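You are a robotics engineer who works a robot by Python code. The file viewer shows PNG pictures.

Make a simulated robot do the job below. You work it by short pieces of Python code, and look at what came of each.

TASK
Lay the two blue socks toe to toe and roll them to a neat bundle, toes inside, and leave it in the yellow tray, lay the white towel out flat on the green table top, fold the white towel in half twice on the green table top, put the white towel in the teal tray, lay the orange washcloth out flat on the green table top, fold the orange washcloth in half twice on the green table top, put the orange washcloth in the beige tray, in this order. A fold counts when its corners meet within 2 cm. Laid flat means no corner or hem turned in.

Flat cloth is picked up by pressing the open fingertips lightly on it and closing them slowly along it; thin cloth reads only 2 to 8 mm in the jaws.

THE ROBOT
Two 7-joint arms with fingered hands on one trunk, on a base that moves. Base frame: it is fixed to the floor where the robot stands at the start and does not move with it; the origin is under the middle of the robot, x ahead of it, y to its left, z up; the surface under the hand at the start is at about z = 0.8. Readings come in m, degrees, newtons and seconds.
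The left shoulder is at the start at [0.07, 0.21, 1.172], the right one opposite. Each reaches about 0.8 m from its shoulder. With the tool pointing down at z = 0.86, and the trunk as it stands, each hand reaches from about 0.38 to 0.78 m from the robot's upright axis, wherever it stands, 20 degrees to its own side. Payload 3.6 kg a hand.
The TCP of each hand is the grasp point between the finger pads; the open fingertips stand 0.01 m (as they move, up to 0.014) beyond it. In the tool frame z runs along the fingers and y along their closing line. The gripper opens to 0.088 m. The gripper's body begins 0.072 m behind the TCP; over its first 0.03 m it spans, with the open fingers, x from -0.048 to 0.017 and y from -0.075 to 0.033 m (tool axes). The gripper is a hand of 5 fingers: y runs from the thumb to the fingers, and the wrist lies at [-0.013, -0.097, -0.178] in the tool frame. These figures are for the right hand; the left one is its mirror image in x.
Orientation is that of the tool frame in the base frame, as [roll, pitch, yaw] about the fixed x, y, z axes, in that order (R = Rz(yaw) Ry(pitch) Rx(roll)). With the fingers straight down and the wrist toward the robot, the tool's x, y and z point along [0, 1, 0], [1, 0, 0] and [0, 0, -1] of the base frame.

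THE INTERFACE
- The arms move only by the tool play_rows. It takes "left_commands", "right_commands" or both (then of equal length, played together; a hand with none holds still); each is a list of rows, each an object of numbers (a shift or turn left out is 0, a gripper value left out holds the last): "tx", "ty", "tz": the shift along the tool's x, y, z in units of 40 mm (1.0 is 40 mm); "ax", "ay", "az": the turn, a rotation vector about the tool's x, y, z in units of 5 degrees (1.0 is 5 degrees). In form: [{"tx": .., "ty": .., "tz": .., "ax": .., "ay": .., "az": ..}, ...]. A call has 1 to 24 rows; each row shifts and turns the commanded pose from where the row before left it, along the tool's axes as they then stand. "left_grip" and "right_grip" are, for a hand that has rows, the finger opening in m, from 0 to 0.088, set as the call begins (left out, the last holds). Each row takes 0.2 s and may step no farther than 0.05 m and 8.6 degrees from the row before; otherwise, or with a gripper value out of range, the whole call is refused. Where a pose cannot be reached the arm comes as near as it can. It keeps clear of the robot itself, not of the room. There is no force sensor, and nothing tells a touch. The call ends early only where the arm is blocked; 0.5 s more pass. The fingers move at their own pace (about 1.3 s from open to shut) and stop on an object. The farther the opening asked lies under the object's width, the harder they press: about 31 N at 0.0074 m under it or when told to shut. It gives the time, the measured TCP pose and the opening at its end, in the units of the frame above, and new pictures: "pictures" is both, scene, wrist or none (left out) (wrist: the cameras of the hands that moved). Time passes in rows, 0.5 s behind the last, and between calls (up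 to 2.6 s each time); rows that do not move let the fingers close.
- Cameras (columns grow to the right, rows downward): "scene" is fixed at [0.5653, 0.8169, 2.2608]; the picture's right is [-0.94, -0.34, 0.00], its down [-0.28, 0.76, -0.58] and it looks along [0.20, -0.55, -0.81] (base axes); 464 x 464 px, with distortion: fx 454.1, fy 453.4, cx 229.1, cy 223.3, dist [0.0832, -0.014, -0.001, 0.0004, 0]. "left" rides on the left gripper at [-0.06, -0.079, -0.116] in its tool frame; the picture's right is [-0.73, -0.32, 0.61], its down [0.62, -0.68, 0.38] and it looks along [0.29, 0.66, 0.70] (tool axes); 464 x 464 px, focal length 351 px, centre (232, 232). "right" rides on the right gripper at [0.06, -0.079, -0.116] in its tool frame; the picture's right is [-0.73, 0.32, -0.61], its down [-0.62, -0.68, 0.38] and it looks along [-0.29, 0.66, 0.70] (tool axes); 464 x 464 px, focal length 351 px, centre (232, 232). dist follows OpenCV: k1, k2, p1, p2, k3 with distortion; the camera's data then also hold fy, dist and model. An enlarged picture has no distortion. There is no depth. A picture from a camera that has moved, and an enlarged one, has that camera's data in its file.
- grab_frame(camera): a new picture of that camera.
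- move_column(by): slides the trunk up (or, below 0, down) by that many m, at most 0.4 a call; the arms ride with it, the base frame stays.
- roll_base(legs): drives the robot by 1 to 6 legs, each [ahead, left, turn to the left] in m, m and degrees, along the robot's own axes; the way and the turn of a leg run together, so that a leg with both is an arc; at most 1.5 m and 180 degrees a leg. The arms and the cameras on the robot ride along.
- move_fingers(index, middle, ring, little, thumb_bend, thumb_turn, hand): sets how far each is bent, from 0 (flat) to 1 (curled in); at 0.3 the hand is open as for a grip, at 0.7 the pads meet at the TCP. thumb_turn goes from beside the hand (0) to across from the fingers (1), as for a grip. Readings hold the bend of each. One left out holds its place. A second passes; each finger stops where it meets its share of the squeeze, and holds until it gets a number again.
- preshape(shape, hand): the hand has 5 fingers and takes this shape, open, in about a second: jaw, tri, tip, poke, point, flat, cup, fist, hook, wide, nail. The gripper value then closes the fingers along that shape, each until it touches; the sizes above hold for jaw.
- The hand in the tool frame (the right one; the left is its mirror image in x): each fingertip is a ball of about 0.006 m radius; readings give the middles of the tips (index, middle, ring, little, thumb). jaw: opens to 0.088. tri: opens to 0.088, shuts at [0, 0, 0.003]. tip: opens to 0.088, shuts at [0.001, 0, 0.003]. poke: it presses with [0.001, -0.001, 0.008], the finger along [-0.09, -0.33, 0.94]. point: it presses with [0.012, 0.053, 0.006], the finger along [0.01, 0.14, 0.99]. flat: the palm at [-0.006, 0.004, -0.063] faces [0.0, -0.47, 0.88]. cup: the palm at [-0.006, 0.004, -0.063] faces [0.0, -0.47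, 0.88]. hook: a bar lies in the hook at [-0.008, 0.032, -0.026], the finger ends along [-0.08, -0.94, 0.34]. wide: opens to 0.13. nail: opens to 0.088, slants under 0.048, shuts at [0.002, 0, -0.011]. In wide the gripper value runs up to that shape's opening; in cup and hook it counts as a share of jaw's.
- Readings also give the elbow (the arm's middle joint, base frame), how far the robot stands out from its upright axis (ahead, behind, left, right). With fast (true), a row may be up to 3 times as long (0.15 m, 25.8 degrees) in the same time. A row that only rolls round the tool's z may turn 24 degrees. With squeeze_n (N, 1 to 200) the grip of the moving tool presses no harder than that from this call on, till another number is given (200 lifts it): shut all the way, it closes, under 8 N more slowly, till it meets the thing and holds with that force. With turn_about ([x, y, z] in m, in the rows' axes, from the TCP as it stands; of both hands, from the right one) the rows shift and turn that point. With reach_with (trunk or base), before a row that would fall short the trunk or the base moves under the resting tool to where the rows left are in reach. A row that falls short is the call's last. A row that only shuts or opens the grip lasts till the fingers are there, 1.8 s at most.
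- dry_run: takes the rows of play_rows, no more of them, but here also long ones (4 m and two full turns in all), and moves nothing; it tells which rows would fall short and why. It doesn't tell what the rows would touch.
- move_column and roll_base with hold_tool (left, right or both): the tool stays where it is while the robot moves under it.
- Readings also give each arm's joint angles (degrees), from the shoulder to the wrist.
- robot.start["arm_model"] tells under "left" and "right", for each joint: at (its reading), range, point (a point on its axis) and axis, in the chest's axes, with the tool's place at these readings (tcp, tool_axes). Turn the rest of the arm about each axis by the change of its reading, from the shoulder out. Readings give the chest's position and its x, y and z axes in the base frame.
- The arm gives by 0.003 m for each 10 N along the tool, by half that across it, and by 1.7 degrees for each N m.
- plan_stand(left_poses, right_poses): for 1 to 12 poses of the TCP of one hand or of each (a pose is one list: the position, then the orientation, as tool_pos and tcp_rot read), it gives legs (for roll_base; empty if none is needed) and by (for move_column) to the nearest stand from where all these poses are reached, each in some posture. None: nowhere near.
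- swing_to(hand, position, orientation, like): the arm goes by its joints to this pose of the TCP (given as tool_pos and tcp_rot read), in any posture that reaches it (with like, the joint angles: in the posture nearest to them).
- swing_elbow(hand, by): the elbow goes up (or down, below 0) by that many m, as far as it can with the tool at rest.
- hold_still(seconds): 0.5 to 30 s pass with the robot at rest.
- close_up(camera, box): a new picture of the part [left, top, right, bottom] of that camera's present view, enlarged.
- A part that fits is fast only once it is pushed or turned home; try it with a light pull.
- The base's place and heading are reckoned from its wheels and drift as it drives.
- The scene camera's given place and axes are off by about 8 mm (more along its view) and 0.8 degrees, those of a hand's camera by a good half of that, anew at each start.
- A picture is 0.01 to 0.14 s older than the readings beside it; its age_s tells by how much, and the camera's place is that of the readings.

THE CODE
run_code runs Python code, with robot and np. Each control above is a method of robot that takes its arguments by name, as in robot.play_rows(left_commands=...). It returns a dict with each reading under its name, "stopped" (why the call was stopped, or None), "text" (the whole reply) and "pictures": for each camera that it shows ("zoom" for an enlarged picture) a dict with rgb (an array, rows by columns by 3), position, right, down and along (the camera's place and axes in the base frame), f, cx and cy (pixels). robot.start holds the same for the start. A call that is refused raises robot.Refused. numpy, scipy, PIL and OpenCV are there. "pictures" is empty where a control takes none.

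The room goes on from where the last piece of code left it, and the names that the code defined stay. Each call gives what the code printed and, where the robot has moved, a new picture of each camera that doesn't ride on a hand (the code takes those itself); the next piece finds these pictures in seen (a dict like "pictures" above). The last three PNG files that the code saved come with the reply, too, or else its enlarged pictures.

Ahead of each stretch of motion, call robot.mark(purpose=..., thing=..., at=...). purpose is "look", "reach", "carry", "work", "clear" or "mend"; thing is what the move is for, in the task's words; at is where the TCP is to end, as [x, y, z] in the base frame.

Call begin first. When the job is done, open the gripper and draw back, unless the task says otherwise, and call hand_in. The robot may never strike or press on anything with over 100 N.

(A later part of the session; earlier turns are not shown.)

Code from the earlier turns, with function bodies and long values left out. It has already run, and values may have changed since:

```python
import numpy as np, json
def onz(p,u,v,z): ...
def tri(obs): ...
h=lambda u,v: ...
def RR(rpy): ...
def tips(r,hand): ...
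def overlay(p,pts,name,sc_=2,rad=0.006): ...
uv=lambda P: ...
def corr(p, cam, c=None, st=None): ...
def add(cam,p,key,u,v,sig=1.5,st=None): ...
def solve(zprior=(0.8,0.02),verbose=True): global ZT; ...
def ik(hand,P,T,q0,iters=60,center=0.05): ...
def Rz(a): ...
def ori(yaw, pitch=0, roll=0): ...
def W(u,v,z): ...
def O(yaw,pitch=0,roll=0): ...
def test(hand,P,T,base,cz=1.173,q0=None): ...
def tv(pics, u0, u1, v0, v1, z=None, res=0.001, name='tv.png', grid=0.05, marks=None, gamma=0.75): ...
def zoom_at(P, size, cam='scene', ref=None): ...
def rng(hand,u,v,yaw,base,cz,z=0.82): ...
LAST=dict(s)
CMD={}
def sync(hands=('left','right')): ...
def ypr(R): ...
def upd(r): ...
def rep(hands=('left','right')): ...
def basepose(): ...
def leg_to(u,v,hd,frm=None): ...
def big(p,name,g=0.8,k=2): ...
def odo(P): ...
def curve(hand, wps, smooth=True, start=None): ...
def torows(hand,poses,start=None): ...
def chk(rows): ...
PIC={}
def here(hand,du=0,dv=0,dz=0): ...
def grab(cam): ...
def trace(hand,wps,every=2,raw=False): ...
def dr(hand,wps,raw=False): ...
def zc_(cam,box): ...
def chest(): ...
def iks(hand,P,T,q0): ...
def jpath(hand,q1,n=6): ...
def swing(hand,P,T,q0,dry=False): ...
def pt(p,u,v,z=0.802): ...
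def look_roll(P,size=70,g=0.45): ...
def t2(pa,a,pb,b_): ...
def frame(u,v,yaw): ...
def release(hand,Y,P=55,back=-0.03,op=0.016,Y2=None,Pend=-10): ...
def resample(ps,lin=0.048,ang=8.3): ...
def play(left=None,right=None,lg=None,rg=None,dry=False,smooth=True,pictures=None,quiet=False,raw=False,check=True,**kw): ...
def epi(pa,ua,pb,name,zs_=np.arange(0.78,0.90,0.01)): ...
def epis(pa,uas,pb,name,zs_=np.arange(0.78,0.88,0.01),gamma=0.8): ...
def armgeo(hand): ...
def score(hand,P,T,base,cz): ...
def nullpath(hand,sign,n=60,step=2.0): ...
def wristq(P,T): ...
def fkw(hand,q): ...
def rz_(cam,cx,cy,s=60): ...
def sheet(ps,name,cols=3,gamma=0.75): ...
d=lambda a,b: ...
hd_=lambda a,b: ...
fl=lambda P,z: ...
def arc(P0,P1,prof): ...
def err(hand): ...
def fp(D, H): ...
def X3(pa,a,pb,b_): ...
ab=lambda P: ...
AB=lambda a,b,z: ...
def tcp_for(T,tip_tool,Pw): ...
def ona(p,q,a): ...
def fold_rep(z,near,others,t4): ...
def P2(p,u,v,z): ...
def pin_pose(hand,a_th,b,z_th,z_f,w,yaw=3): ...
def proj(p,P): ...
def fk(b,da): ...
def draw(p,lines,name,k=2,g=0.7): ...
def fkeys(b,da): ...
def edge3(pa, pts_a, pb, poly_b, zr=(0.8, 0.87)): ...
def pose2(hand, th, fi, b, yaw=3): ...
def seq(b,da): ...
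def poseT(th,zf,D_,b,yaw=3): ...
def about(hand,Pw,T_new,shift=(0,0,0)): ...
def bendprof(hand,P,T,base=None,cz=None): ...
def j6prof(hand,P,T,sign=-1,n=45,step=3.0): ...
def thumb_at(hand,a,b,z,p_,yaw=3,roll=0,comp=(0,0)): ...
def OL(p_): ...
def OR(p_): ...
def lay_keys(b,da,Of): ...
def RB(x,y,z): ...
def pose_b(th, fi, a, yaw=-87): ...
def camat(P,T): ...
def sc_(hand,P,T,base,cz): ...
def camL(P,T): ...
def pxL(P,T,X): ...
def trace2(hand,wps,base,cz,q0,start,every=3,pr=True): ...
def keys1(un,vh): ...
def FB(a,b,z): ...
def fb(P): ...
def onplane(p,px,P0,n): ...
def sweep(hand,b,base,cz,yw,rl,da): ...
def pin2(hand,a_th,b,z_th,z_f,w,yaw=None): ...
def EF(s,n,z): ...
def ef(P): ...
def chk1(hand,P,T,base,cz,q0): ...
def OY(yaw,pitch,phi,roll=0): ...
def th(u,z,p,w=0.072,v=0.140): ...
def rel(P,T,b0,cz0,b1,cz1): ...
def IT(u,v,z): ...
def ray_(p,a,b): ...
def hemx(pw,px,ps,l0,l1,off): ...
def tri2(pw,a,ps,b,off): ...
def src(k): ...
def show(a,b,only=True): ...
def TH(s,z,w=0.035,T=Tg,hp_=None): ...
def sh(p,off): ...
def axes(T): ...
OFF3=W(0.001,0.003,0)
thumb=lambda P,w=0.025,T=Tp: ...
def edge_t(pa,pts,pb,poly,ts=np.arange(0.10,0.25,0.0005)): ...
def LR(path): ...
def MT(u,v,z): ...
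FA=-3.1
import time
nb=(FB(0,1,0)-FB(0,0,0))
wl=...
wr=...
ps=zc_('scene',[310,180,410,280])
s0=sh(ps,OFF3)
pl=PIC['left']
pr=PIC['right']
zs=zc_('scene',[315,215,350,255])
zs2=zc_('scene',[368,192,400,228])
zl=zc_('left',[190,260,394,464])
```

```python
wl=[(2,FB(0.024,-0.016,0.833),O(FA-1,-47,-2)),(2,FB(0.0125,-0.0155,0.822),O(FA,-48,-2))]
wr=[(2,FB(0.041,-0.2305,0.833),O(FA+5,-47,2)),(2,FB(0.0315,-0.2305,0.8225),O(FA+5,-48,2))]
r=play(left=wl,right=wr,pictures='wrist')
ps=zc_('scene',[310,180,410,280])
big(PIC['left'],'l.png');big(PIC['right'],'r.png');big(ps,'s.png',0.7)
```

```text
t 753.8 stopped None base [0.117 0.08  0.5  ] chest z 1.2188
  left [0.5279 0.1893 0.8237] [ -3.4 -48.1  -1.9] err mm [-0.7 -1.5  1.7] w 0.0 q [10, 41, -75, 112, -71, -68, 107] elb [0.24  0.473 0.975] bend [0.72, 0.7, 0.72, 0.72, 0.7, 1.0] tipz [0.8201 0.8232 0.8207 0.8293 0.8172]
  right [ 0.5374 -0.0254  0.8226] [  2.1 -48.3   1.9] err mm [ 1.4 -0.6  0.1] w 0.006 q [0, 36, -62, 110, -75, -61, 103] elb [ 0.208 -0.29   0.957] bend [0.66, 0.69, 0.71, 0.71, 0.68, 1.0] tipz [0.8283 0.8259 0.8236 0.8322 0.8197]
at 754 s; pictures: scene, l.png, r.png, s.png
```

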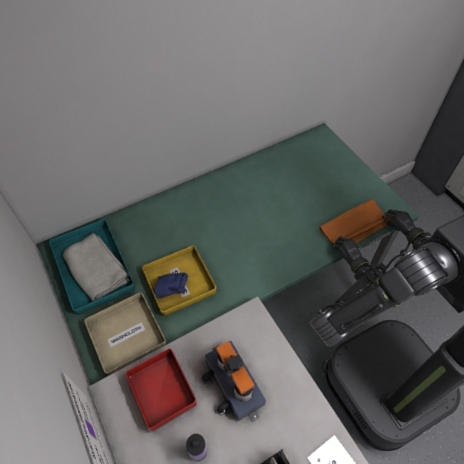

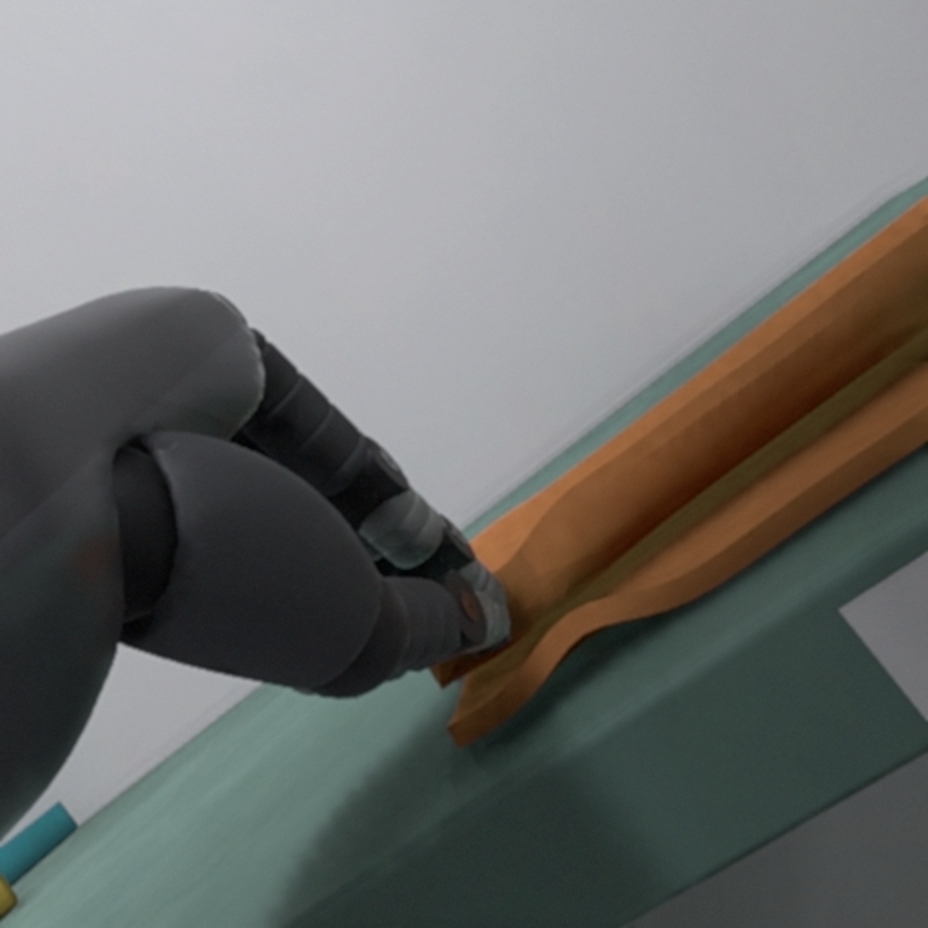

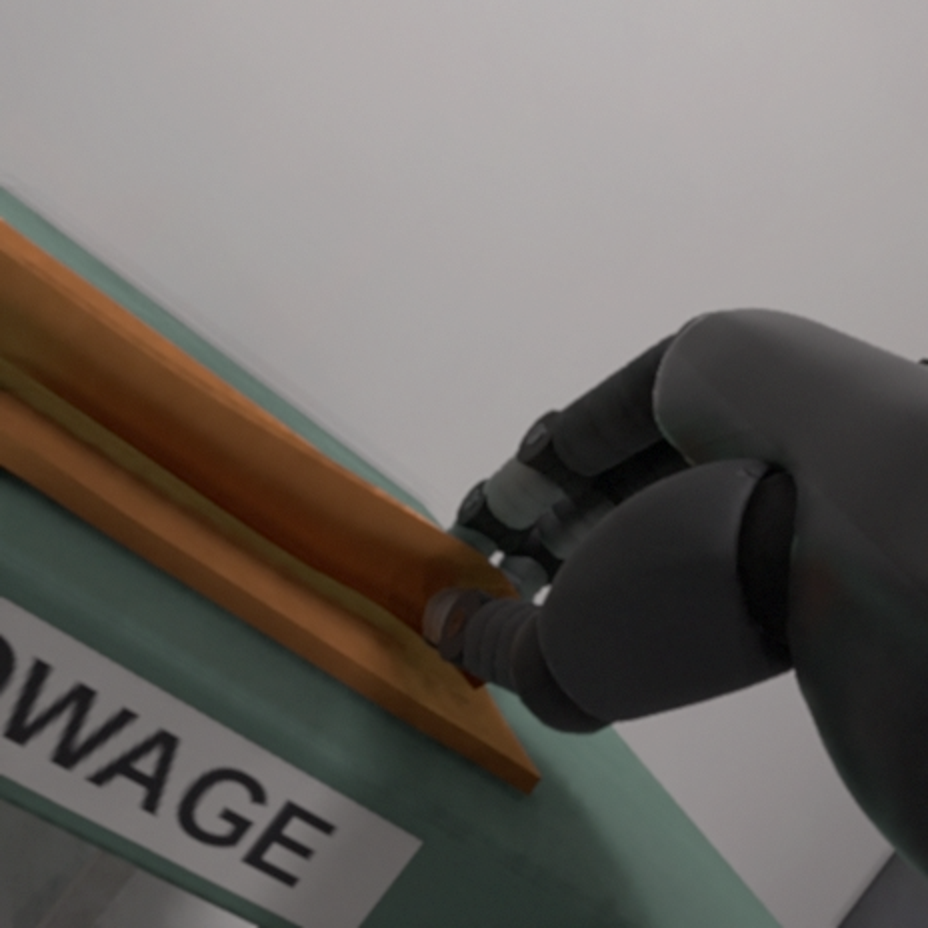

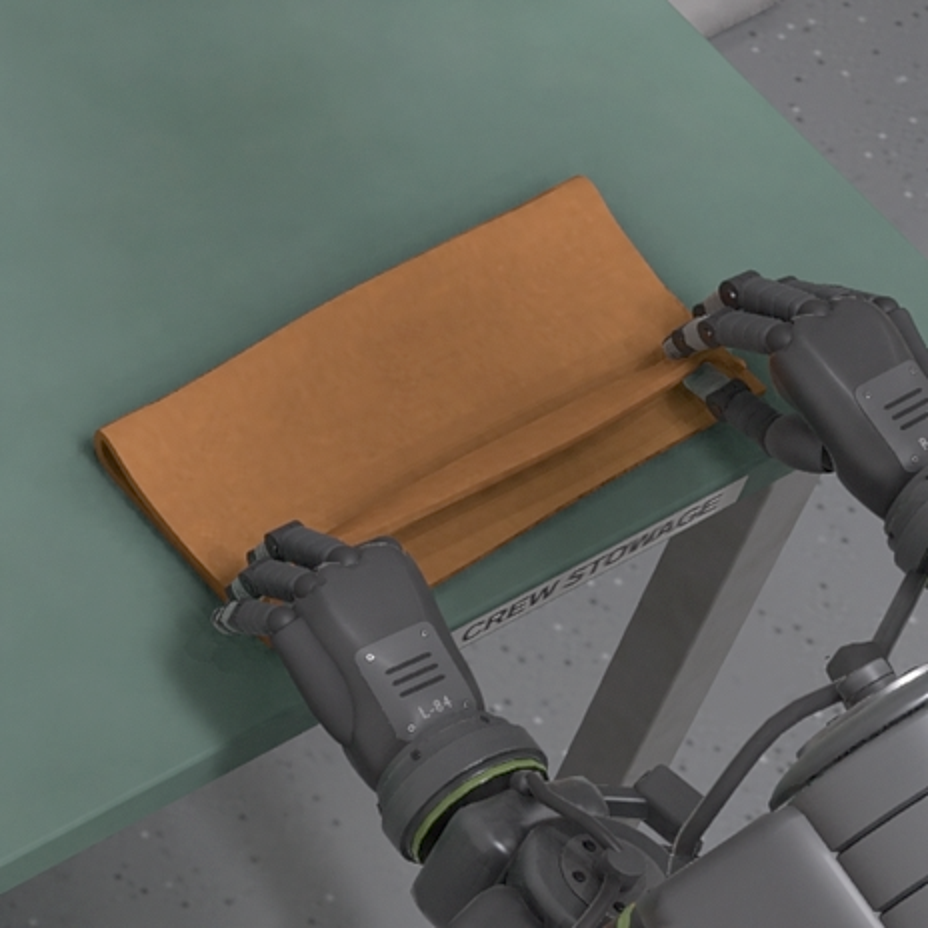

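```python
s0=sh(ps,OFF3);pl=PIC['left'];pr=PIC['right']
print('loop L',fb(P2(s0,95,438,0.81)),'loop R',fb(P2(s0,582,176,0.816)),'mid',fb(P2(s0,340,297,0.814)))
print('NL cam',fb(P2(pl,461,747,0.7995)),'NR cam',fb(P2(pr,529,794,0.7995)),'NR scene',fb(P2(s0,766,390,0.8035)))
print([fb(t) for t in tips(LAST,'right')]);print([fb(t) for t in tips(LAST,'left')])
zs=zc_('scene',[325,228,350,255]);big(zs,'a.png',0.7)
zs2=zc_('scene',[376,206,398,228]);big(zs2,'b.png',0.7)
print('hem mid',[hemx(pl,p,s0,(450,470),(600,400),np.zeros(3)) is not None for p in[(900,235)]],fb(hemx(pl,(900,235),s0,(450,487),(600,418),np.zeros(3))))
```

```text
loop L [0.1177 0.0115 0.81  ] loop R [ 0.1389 -0.2489  0.816 ] mid [ 0.1317 -0.1191  0.814 ]
NL cam [ 0.0024 -0.0014  0.7995] NR cam [ 0.028  -0.2657  0.7995] NR scene [ 0.0174 -0.258   0.8035]
[array([ 0.0411, -0.2255,  0.8283]), array([ 0.0417, -0.2392,  0.8259]), array([ 0.038 , -0.2532,  0.8236]), array([ 0.0328, -0.2659,  0.8322]), array([ 0.0308, -0.2304,  0.8197])]
[array([ 0.0095, -0.0205,  0.8201]), array([ 0.0177, -0.0083,  0.8232]), array([0.0104, 0.006 , 0.8207]), array([0.0052, 0.0177, 0.8293]), array([ 0.0103, -0.0174,  0.8172])]
hem mid [True] [ 0.0249 -0.1226  0.8263]
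at 754 s; pictures: a.png, b.png
```

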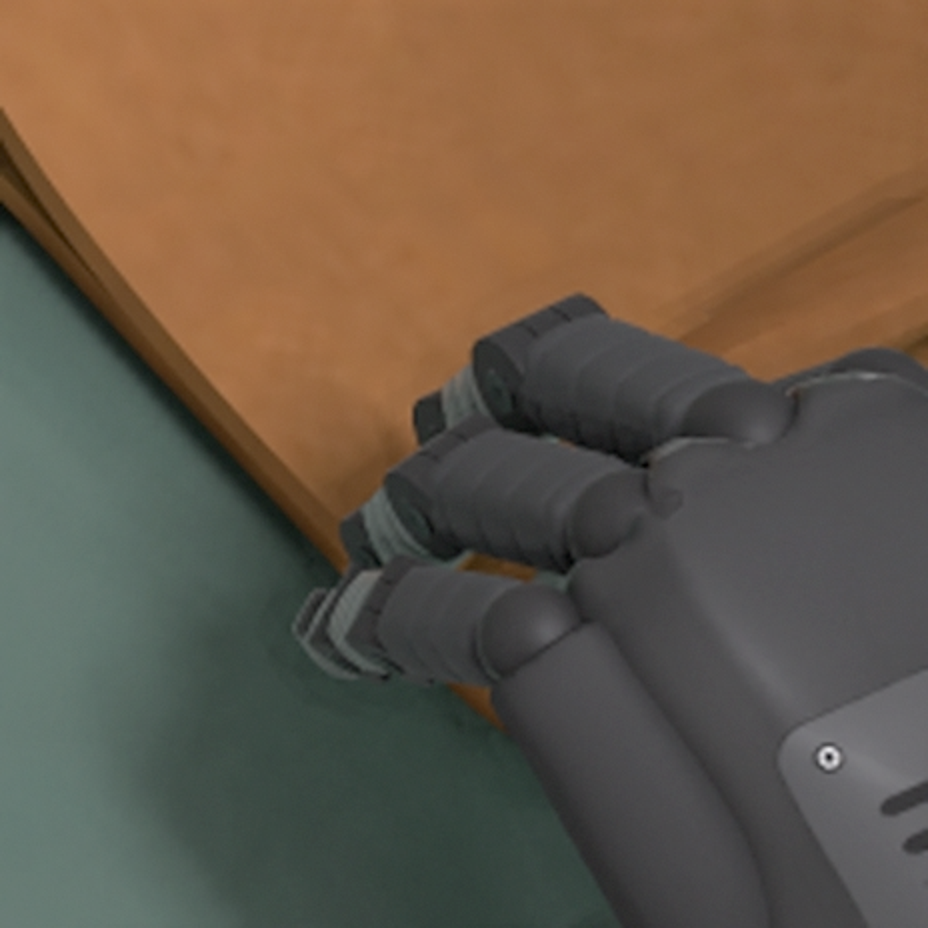

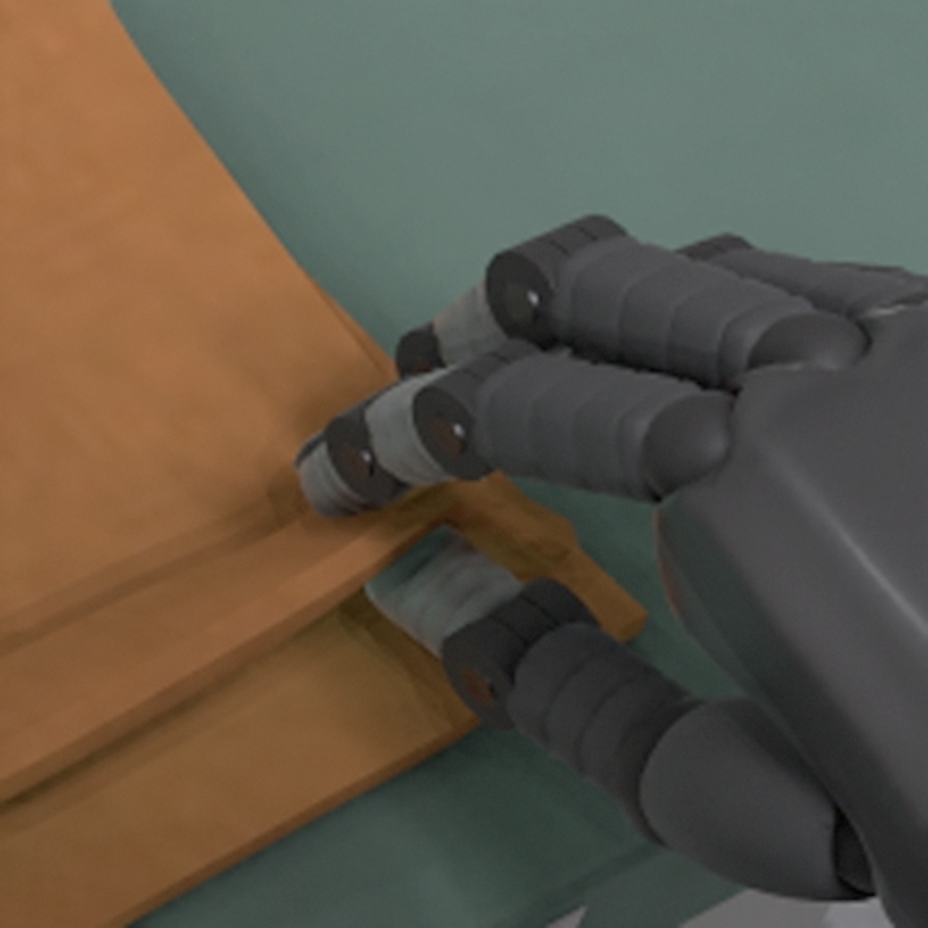

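```python
PL,TL=CMD['left'];PR,TR=CMD['right']
PL1=PL+0.009*TL[:,1];PR1=PR+0.007*TR[:,1]
robot.mark(purpose='clear',thing='orange washcloth',at=list(map(float,PL1+W(-0.05,0,0.04))))
r=play(left=[(3,PL1,TL)],right=[(3,PR1,TR)],lg=0.024,rg=0.024,squeeze_n=200,pictures='wrist')
sheet([PIC['left'],PIC['right']],'z.png',cols=2,gamma=0.7)
```

```text
t 755.1 stopped None base [0.117 0.08  0.5  ] chest z 1.2187
  left [0.5358 0.1908 0.8284] [ -3.3 -48.1  -1.9] err mm [ 1.1  0.1 -0.3] w 0.0289 q [11, 42, -75, 112, -69, -68, 106] elb [0.242 0.472 0.977] bend [0.55, 0.56, 0.59, 0.59, 0.61, 1.0] tipz [0.8434 0.8432 0.8403 0.8486 0.8158]
  right [ 0.541  -0.0243  0.8276] [  2.  -48.4   1.9] err mm [ 0.3  0.6 -0.1] w 0.0221 q [1, 37, -62, 111, -73, -61, 102] elb [ 0.206 -0.293  0.957] bend [0.59, 0.59, 0.58, 0.59, 0.6, 1.0] tipz [0.8392 0.8385 0.8402 0.8477 0.8117]
at 755 s; pictures: scene, z.png
```

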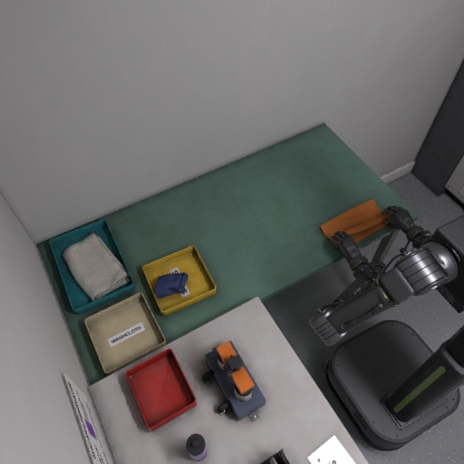

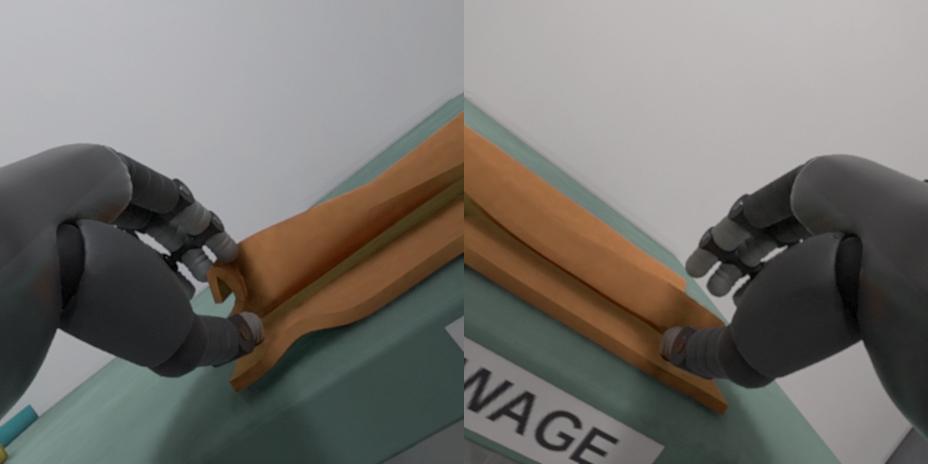

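```python
zl=zc_('left',[150,200,310,360]);big(zl,'a.png',0.6)
zs=zc_('scene',[322,222,352,252]);big(zs,'b.png',0.6)
ps=zc_('scene',[310,180,410,280]);big(ps,'s.png',0.7)
print([fb(t) for t in tips(LAST,'left')]);print(np.round(LAST['left_fingertips'],4))
```

```text
[array([ 0.0369, -0.02  ,  0.8434]), array([ 0.036 , -0.0056,  0.8432]), array([0.0325, 0.008 , 0.8403]), array([0.025 , 0.0218, 0.8486]), array([ 0.0113, -0.0154,  0.8158])]
[[-0.0053  0.0226  0.003 ]
 [ 0.0091  0.0222  0.0021]
 [ 0.0228  0.018   0.0011]
 [ 0.0363  0.0194 -0.0104]
 [ 0.0001 -0.0149  0.0022]]
at 756 s; pictures: a.png, b.png, s.png
```

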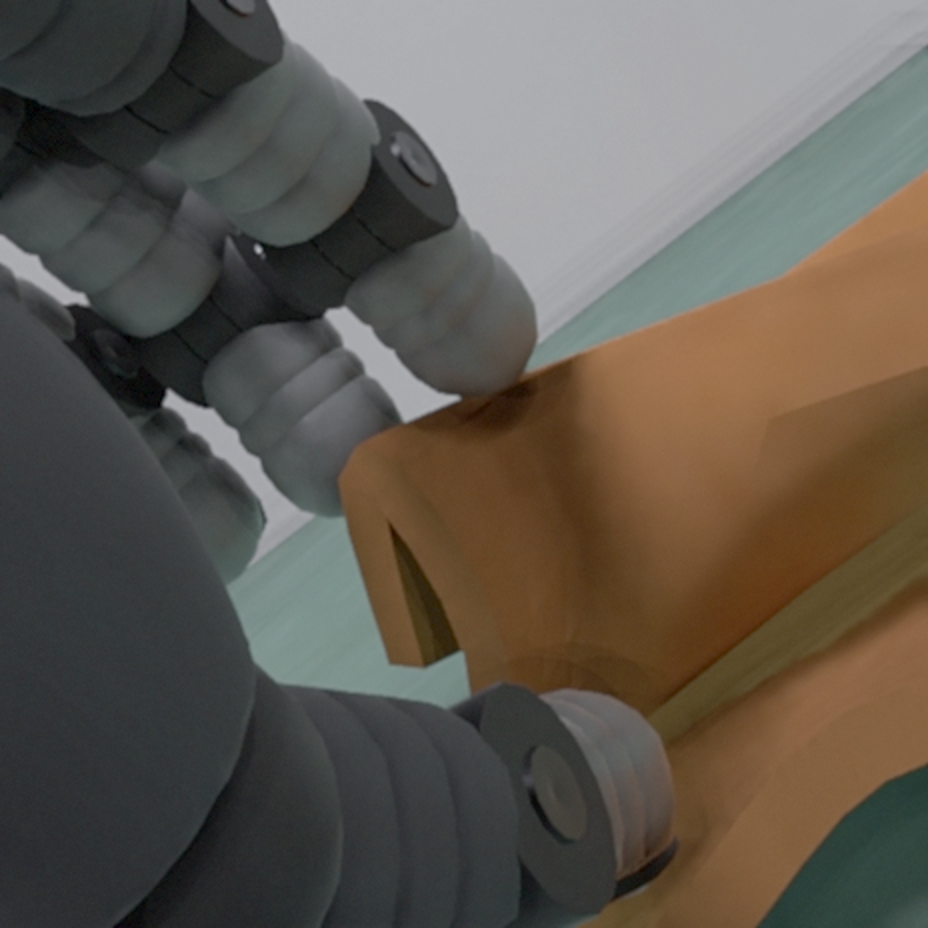

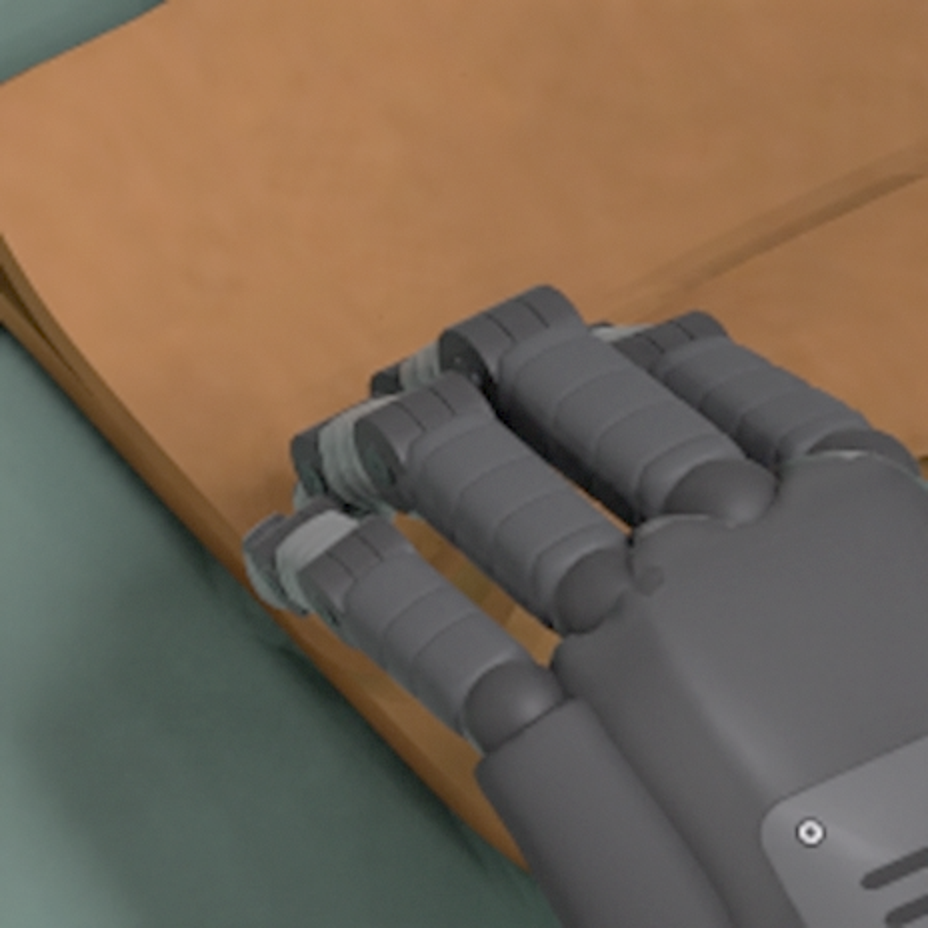

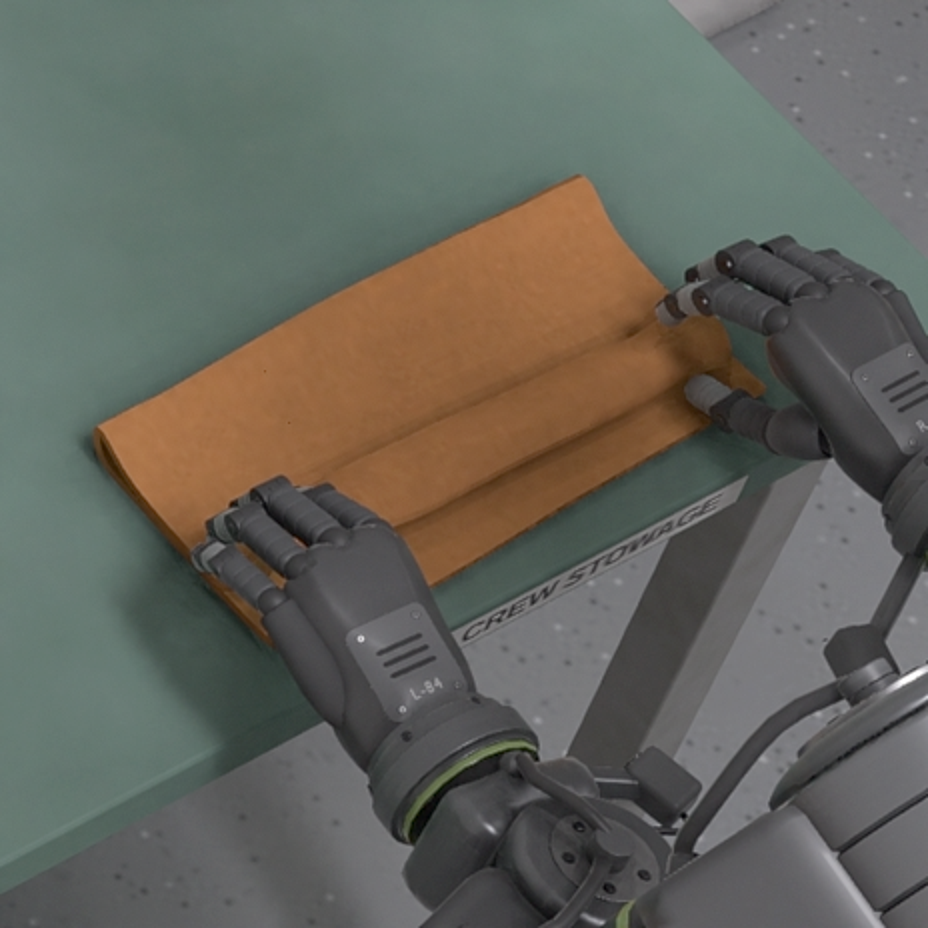

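```python
s0=sh(ps,OFF3);pl=PIC['left'];pr=PIC['right']
for b0 in(0.0,-0.006,-0.012):
    print(b0,[fb(onplane(zl,p,FB(0,b0,0.8),nb)).tolist() for p in [(355,455),(405,665),(480,695)]])
print('contact line L',[fb(P2(pl,*p,0.8035)).tolist() for p in[(540,620),(700,510),(850,410),(925,360)]])
print('scene hem line',[fb(P2(s0,*p,0.8045)).tolist() for p in[(400,525),(500,473),(600,425),(680,388)]])
print('scene ridge foot',[fb(P2(s0,*p,0.809)).tolist() for p in[(330,470),(450,410),(550,368),(640,333)]])
print('near hem',[fb(P2(s0,*p,0.8035)).tolist() for p in[(430,585),(550,515),(700,428),(766,390)]])
big(pl,'l.png',0.6);big(pr,'r.png',0.6)
zs2=zc_('scene',[368,200,398,230]);big(zs2,'b.png',0.6)
```

```text
0.0 [[0.049, 0.0, 0.8376], [0.0315, -0.0, 0.8231], [0.0388, -0.0, 0.8163]]
-0.006 [[0.0356, -0.006, 0.8384], [0.0195, -0.006, 0.8251], [0.0262, -0.006, 0.8188]]
-0.012 [[0.0221, -0.012, 0.8392], [0.0075, -0.012, 0.827], [0.0136, -0.012, 0.8213]]
contact line L [[0.0671, -0.0077, 0.8035], [0.0671, -0.0597, 0.8035], [0.0645, -0.1007, 0.8035], [0.0634, -0.1189, 0.8035]]
scene hem line [[0.0281, -0.0802, 0.8045], [0.0314, -0.1323, 0.8045], [0.033, -0.184, 0.8045], [0.0337, -0.2256, 0.8045]]
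scene ridge foot [[0.0616, -0.0674, 0.809], [0.0648, -0.1296, 0.809], [0.0642, -0.18, 0.809], [0.0624, -0.2249, 0.809]]
near hem [[-0.0012, -0.0747, 0.8035], [0.0054, -0.1389, 0.8035], [0.0138, -0.2212, 0.8035], [0.0174, -0.258, 0.8035]]
at 756 s; pictures: l.png, r.png, b.png
```

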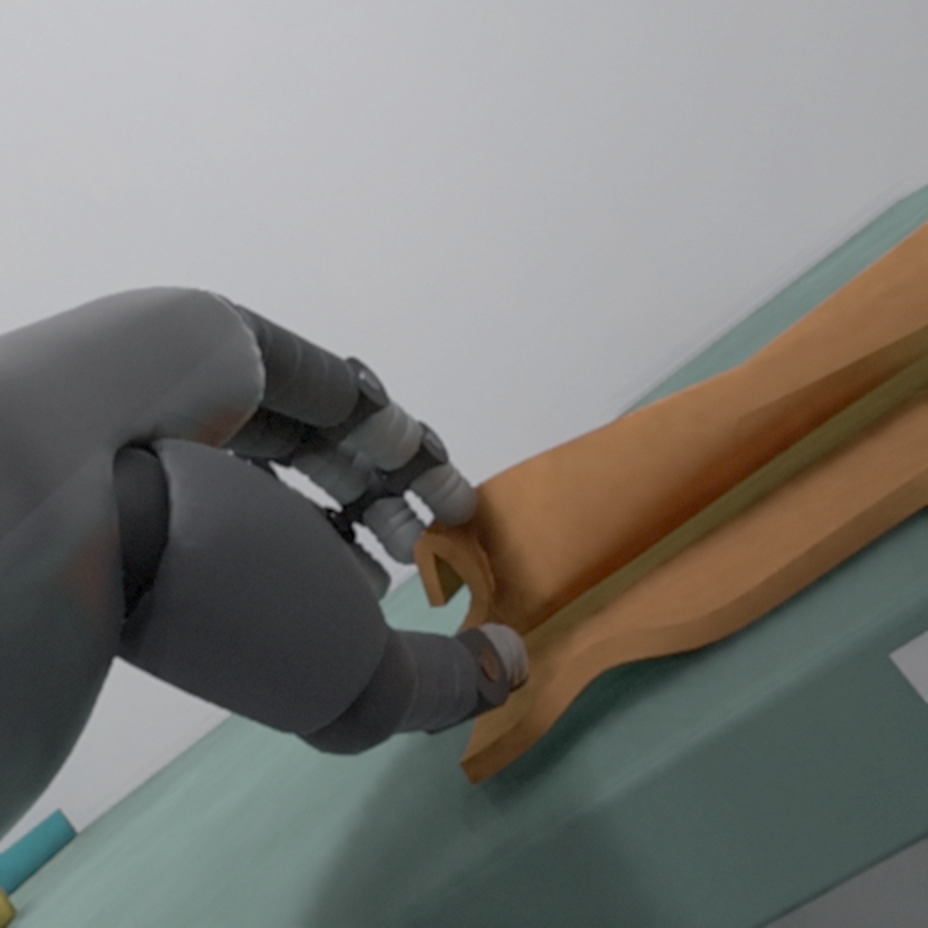

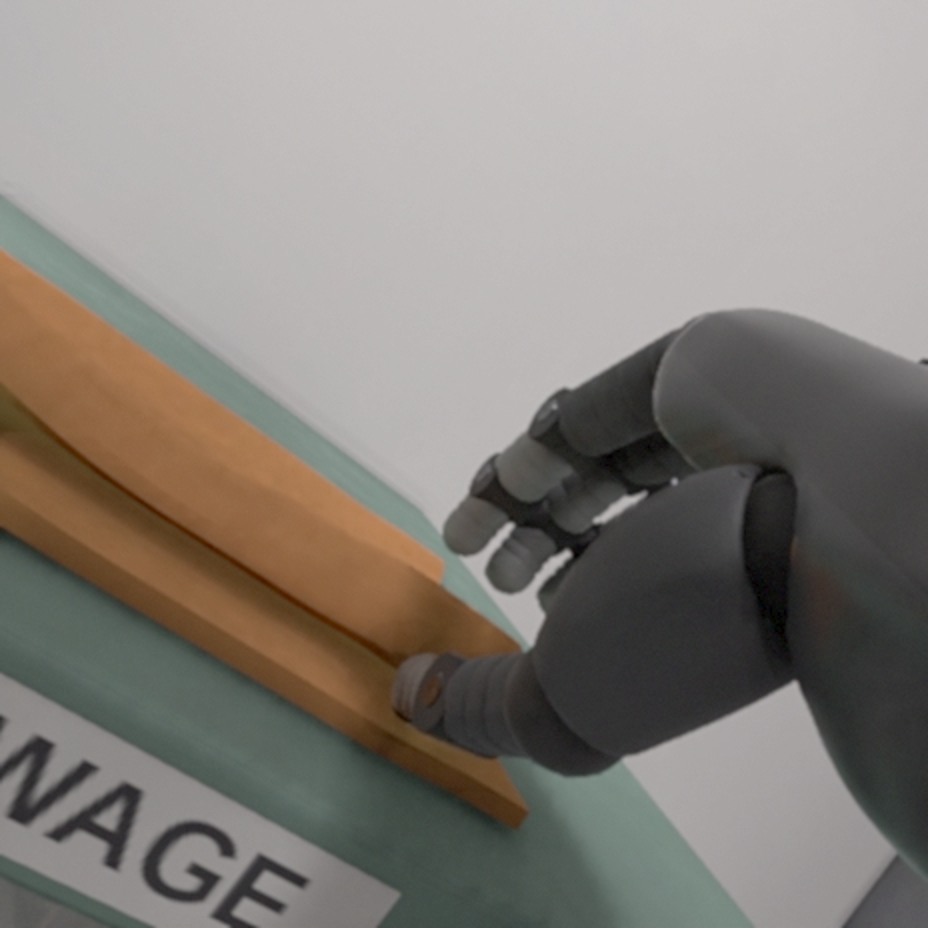

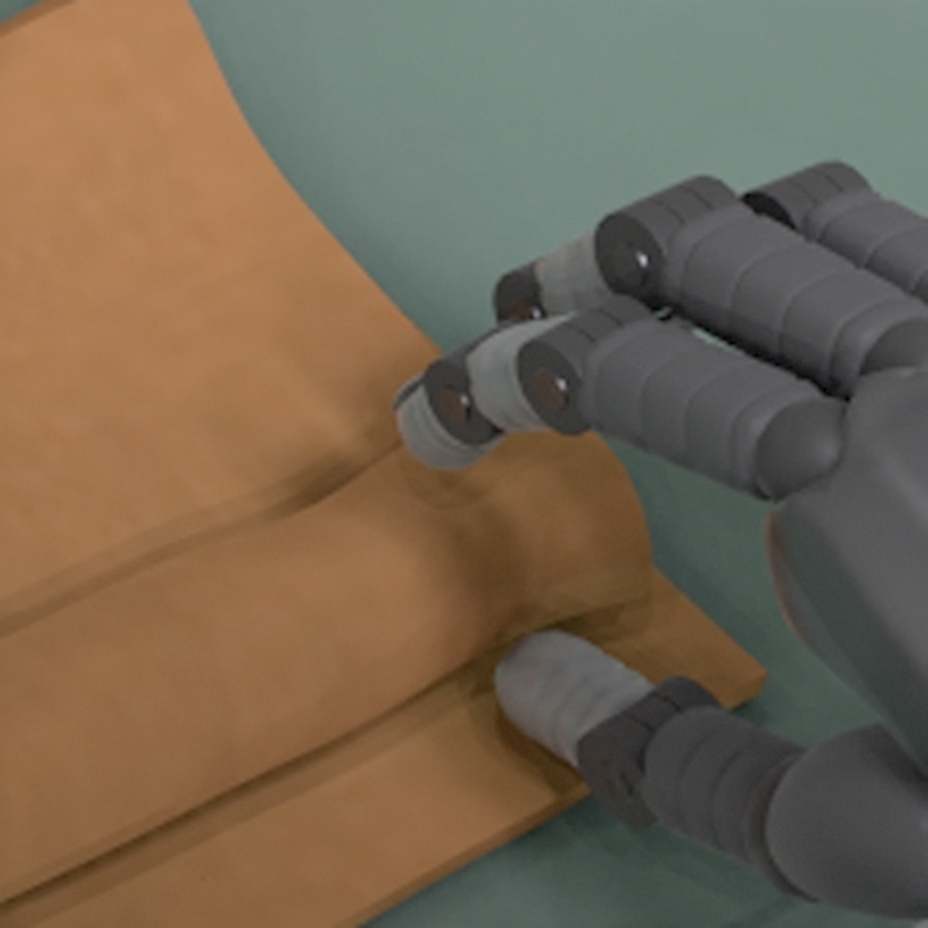

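```python
robot.mark(purpose='clear',thing='orange washcloth',at=list(map(float,CMD['left'][0])))
r=upd(robot.move_fingers(index=0.38,middle=0.38,ring=0.38,little=0.38,hand='left'));rep(('left',))
pl=grab('left');big(pl,'l.png',0.6)
zs=zc_('scene',[318,215,358,255]);big(zs,'b.png',0.6)
print([fb(t) for t in tips(LAST,'left')])
```

```text
t 757.0 stopped None base [0.117 0.08  0.5  ] chest z 1.2187
  left [0.5358 0.1908 0.8284] [ -3.3 -48.1  -1.9] err mm [ 1.1  0.1 -0.3] w 0.0454 q [11, 42, -75, 112, -69, -68, 106] elb [0.243 0.476 0.975] bend [0.38, 0.38, 0.38, 0.4, 0.49, 1.0] tipz [0.8576 0.8566 0.8588 0.8649 0.8114]
[array([ 0.0485, -0.0199,  0.8576]), array([ 0.0493, -0.0067,  0.8566]), array([0.0466, 0.0091, 0.8588]), array([0.038 , 0.0221, 0.8649]), array([ 0.0092, -0.0158,  0.8114])]
at 757 s; pictures: scene, l.png, b.png
```

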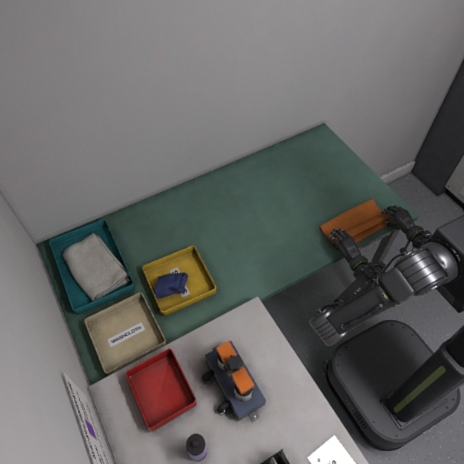

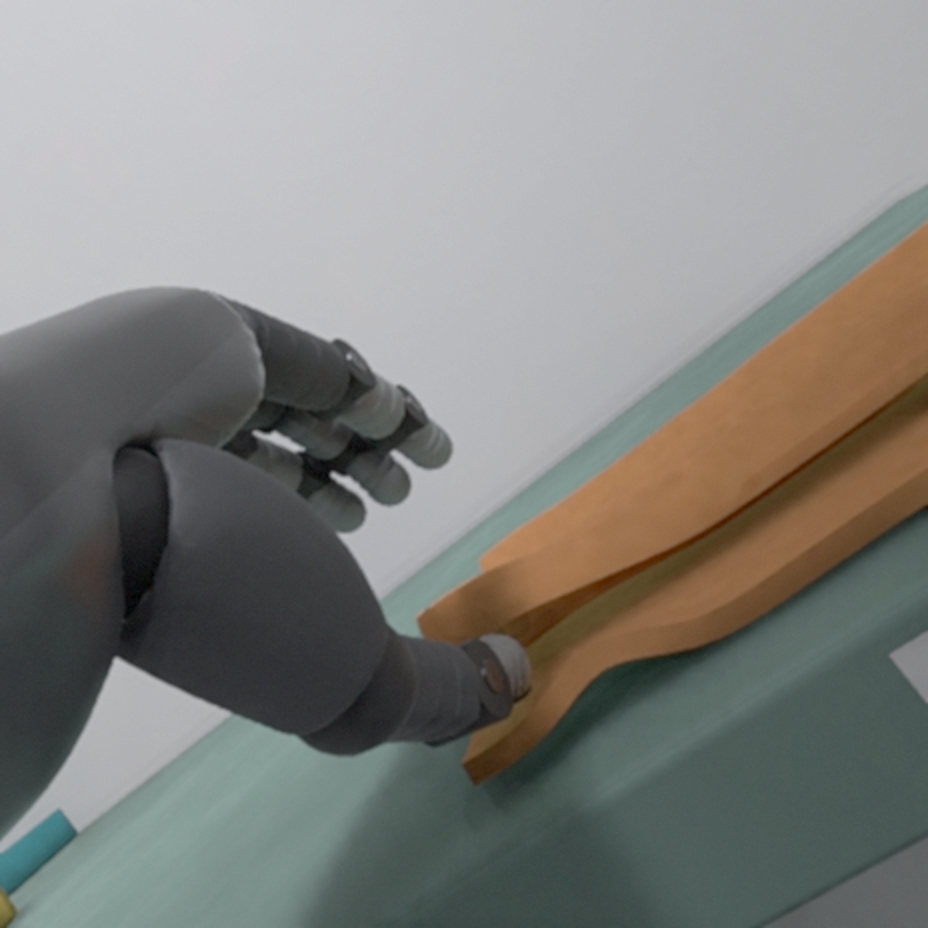

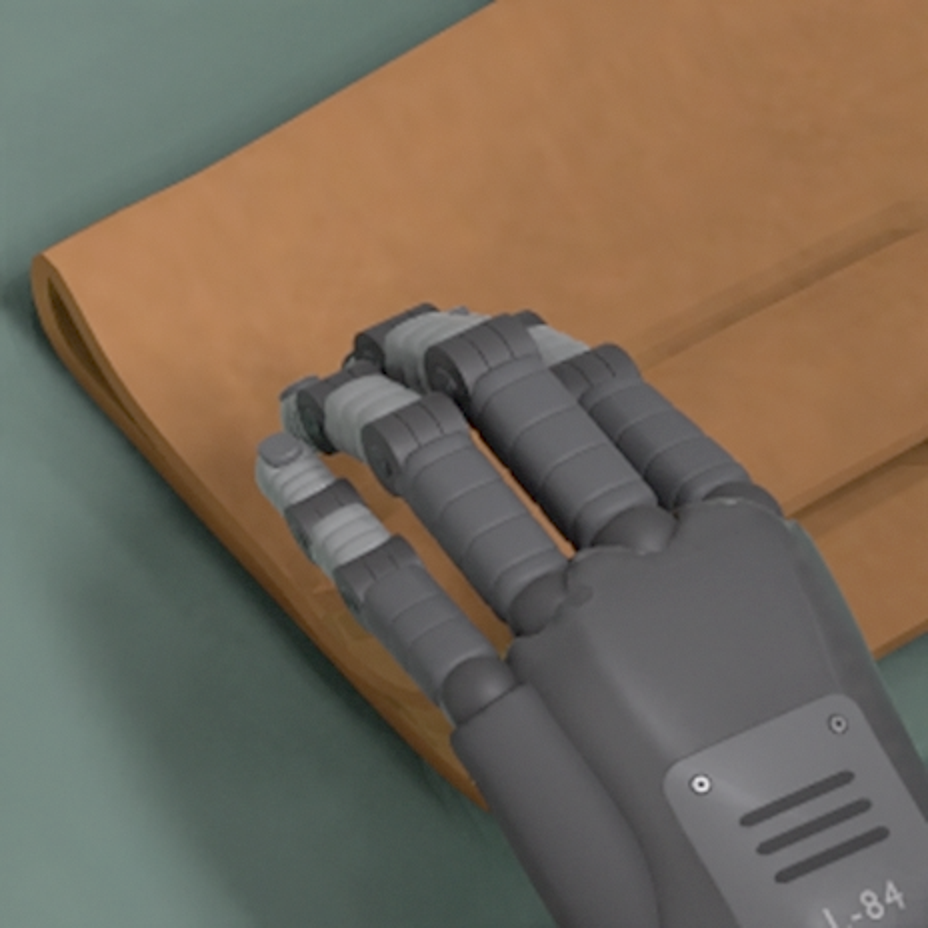

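```python
ps=zc_('scene',[310,180,410,280]);big(ps,'s.png',0.7);s0=sh(ps,OFF3)
zl=zc_('left',[195,230,395,410]);big(zl,'a.png',0.6)
pr=grab('right');big(pr,'r.png',0.6)
sb=sh(zs,OFF3)
for p in[(600,578),(700,535),(800,470),(900,395)]:
    print('hem low edge',fb(hemx(pl,p,sb,(795,520),(925,443),np.zeros(3))))
```

```text
hem low edge [ 0.0164 -0.0408  0.8158]
hem low edge [ 0.0206 -0.0602  0.8108]
hem low edge [ 0.0235 -0.0815  0.8096]
hem low edge [ 0.0257 -0.1027  0.8101]
at 757 s; pictures: s.png, a.png, r.png
```

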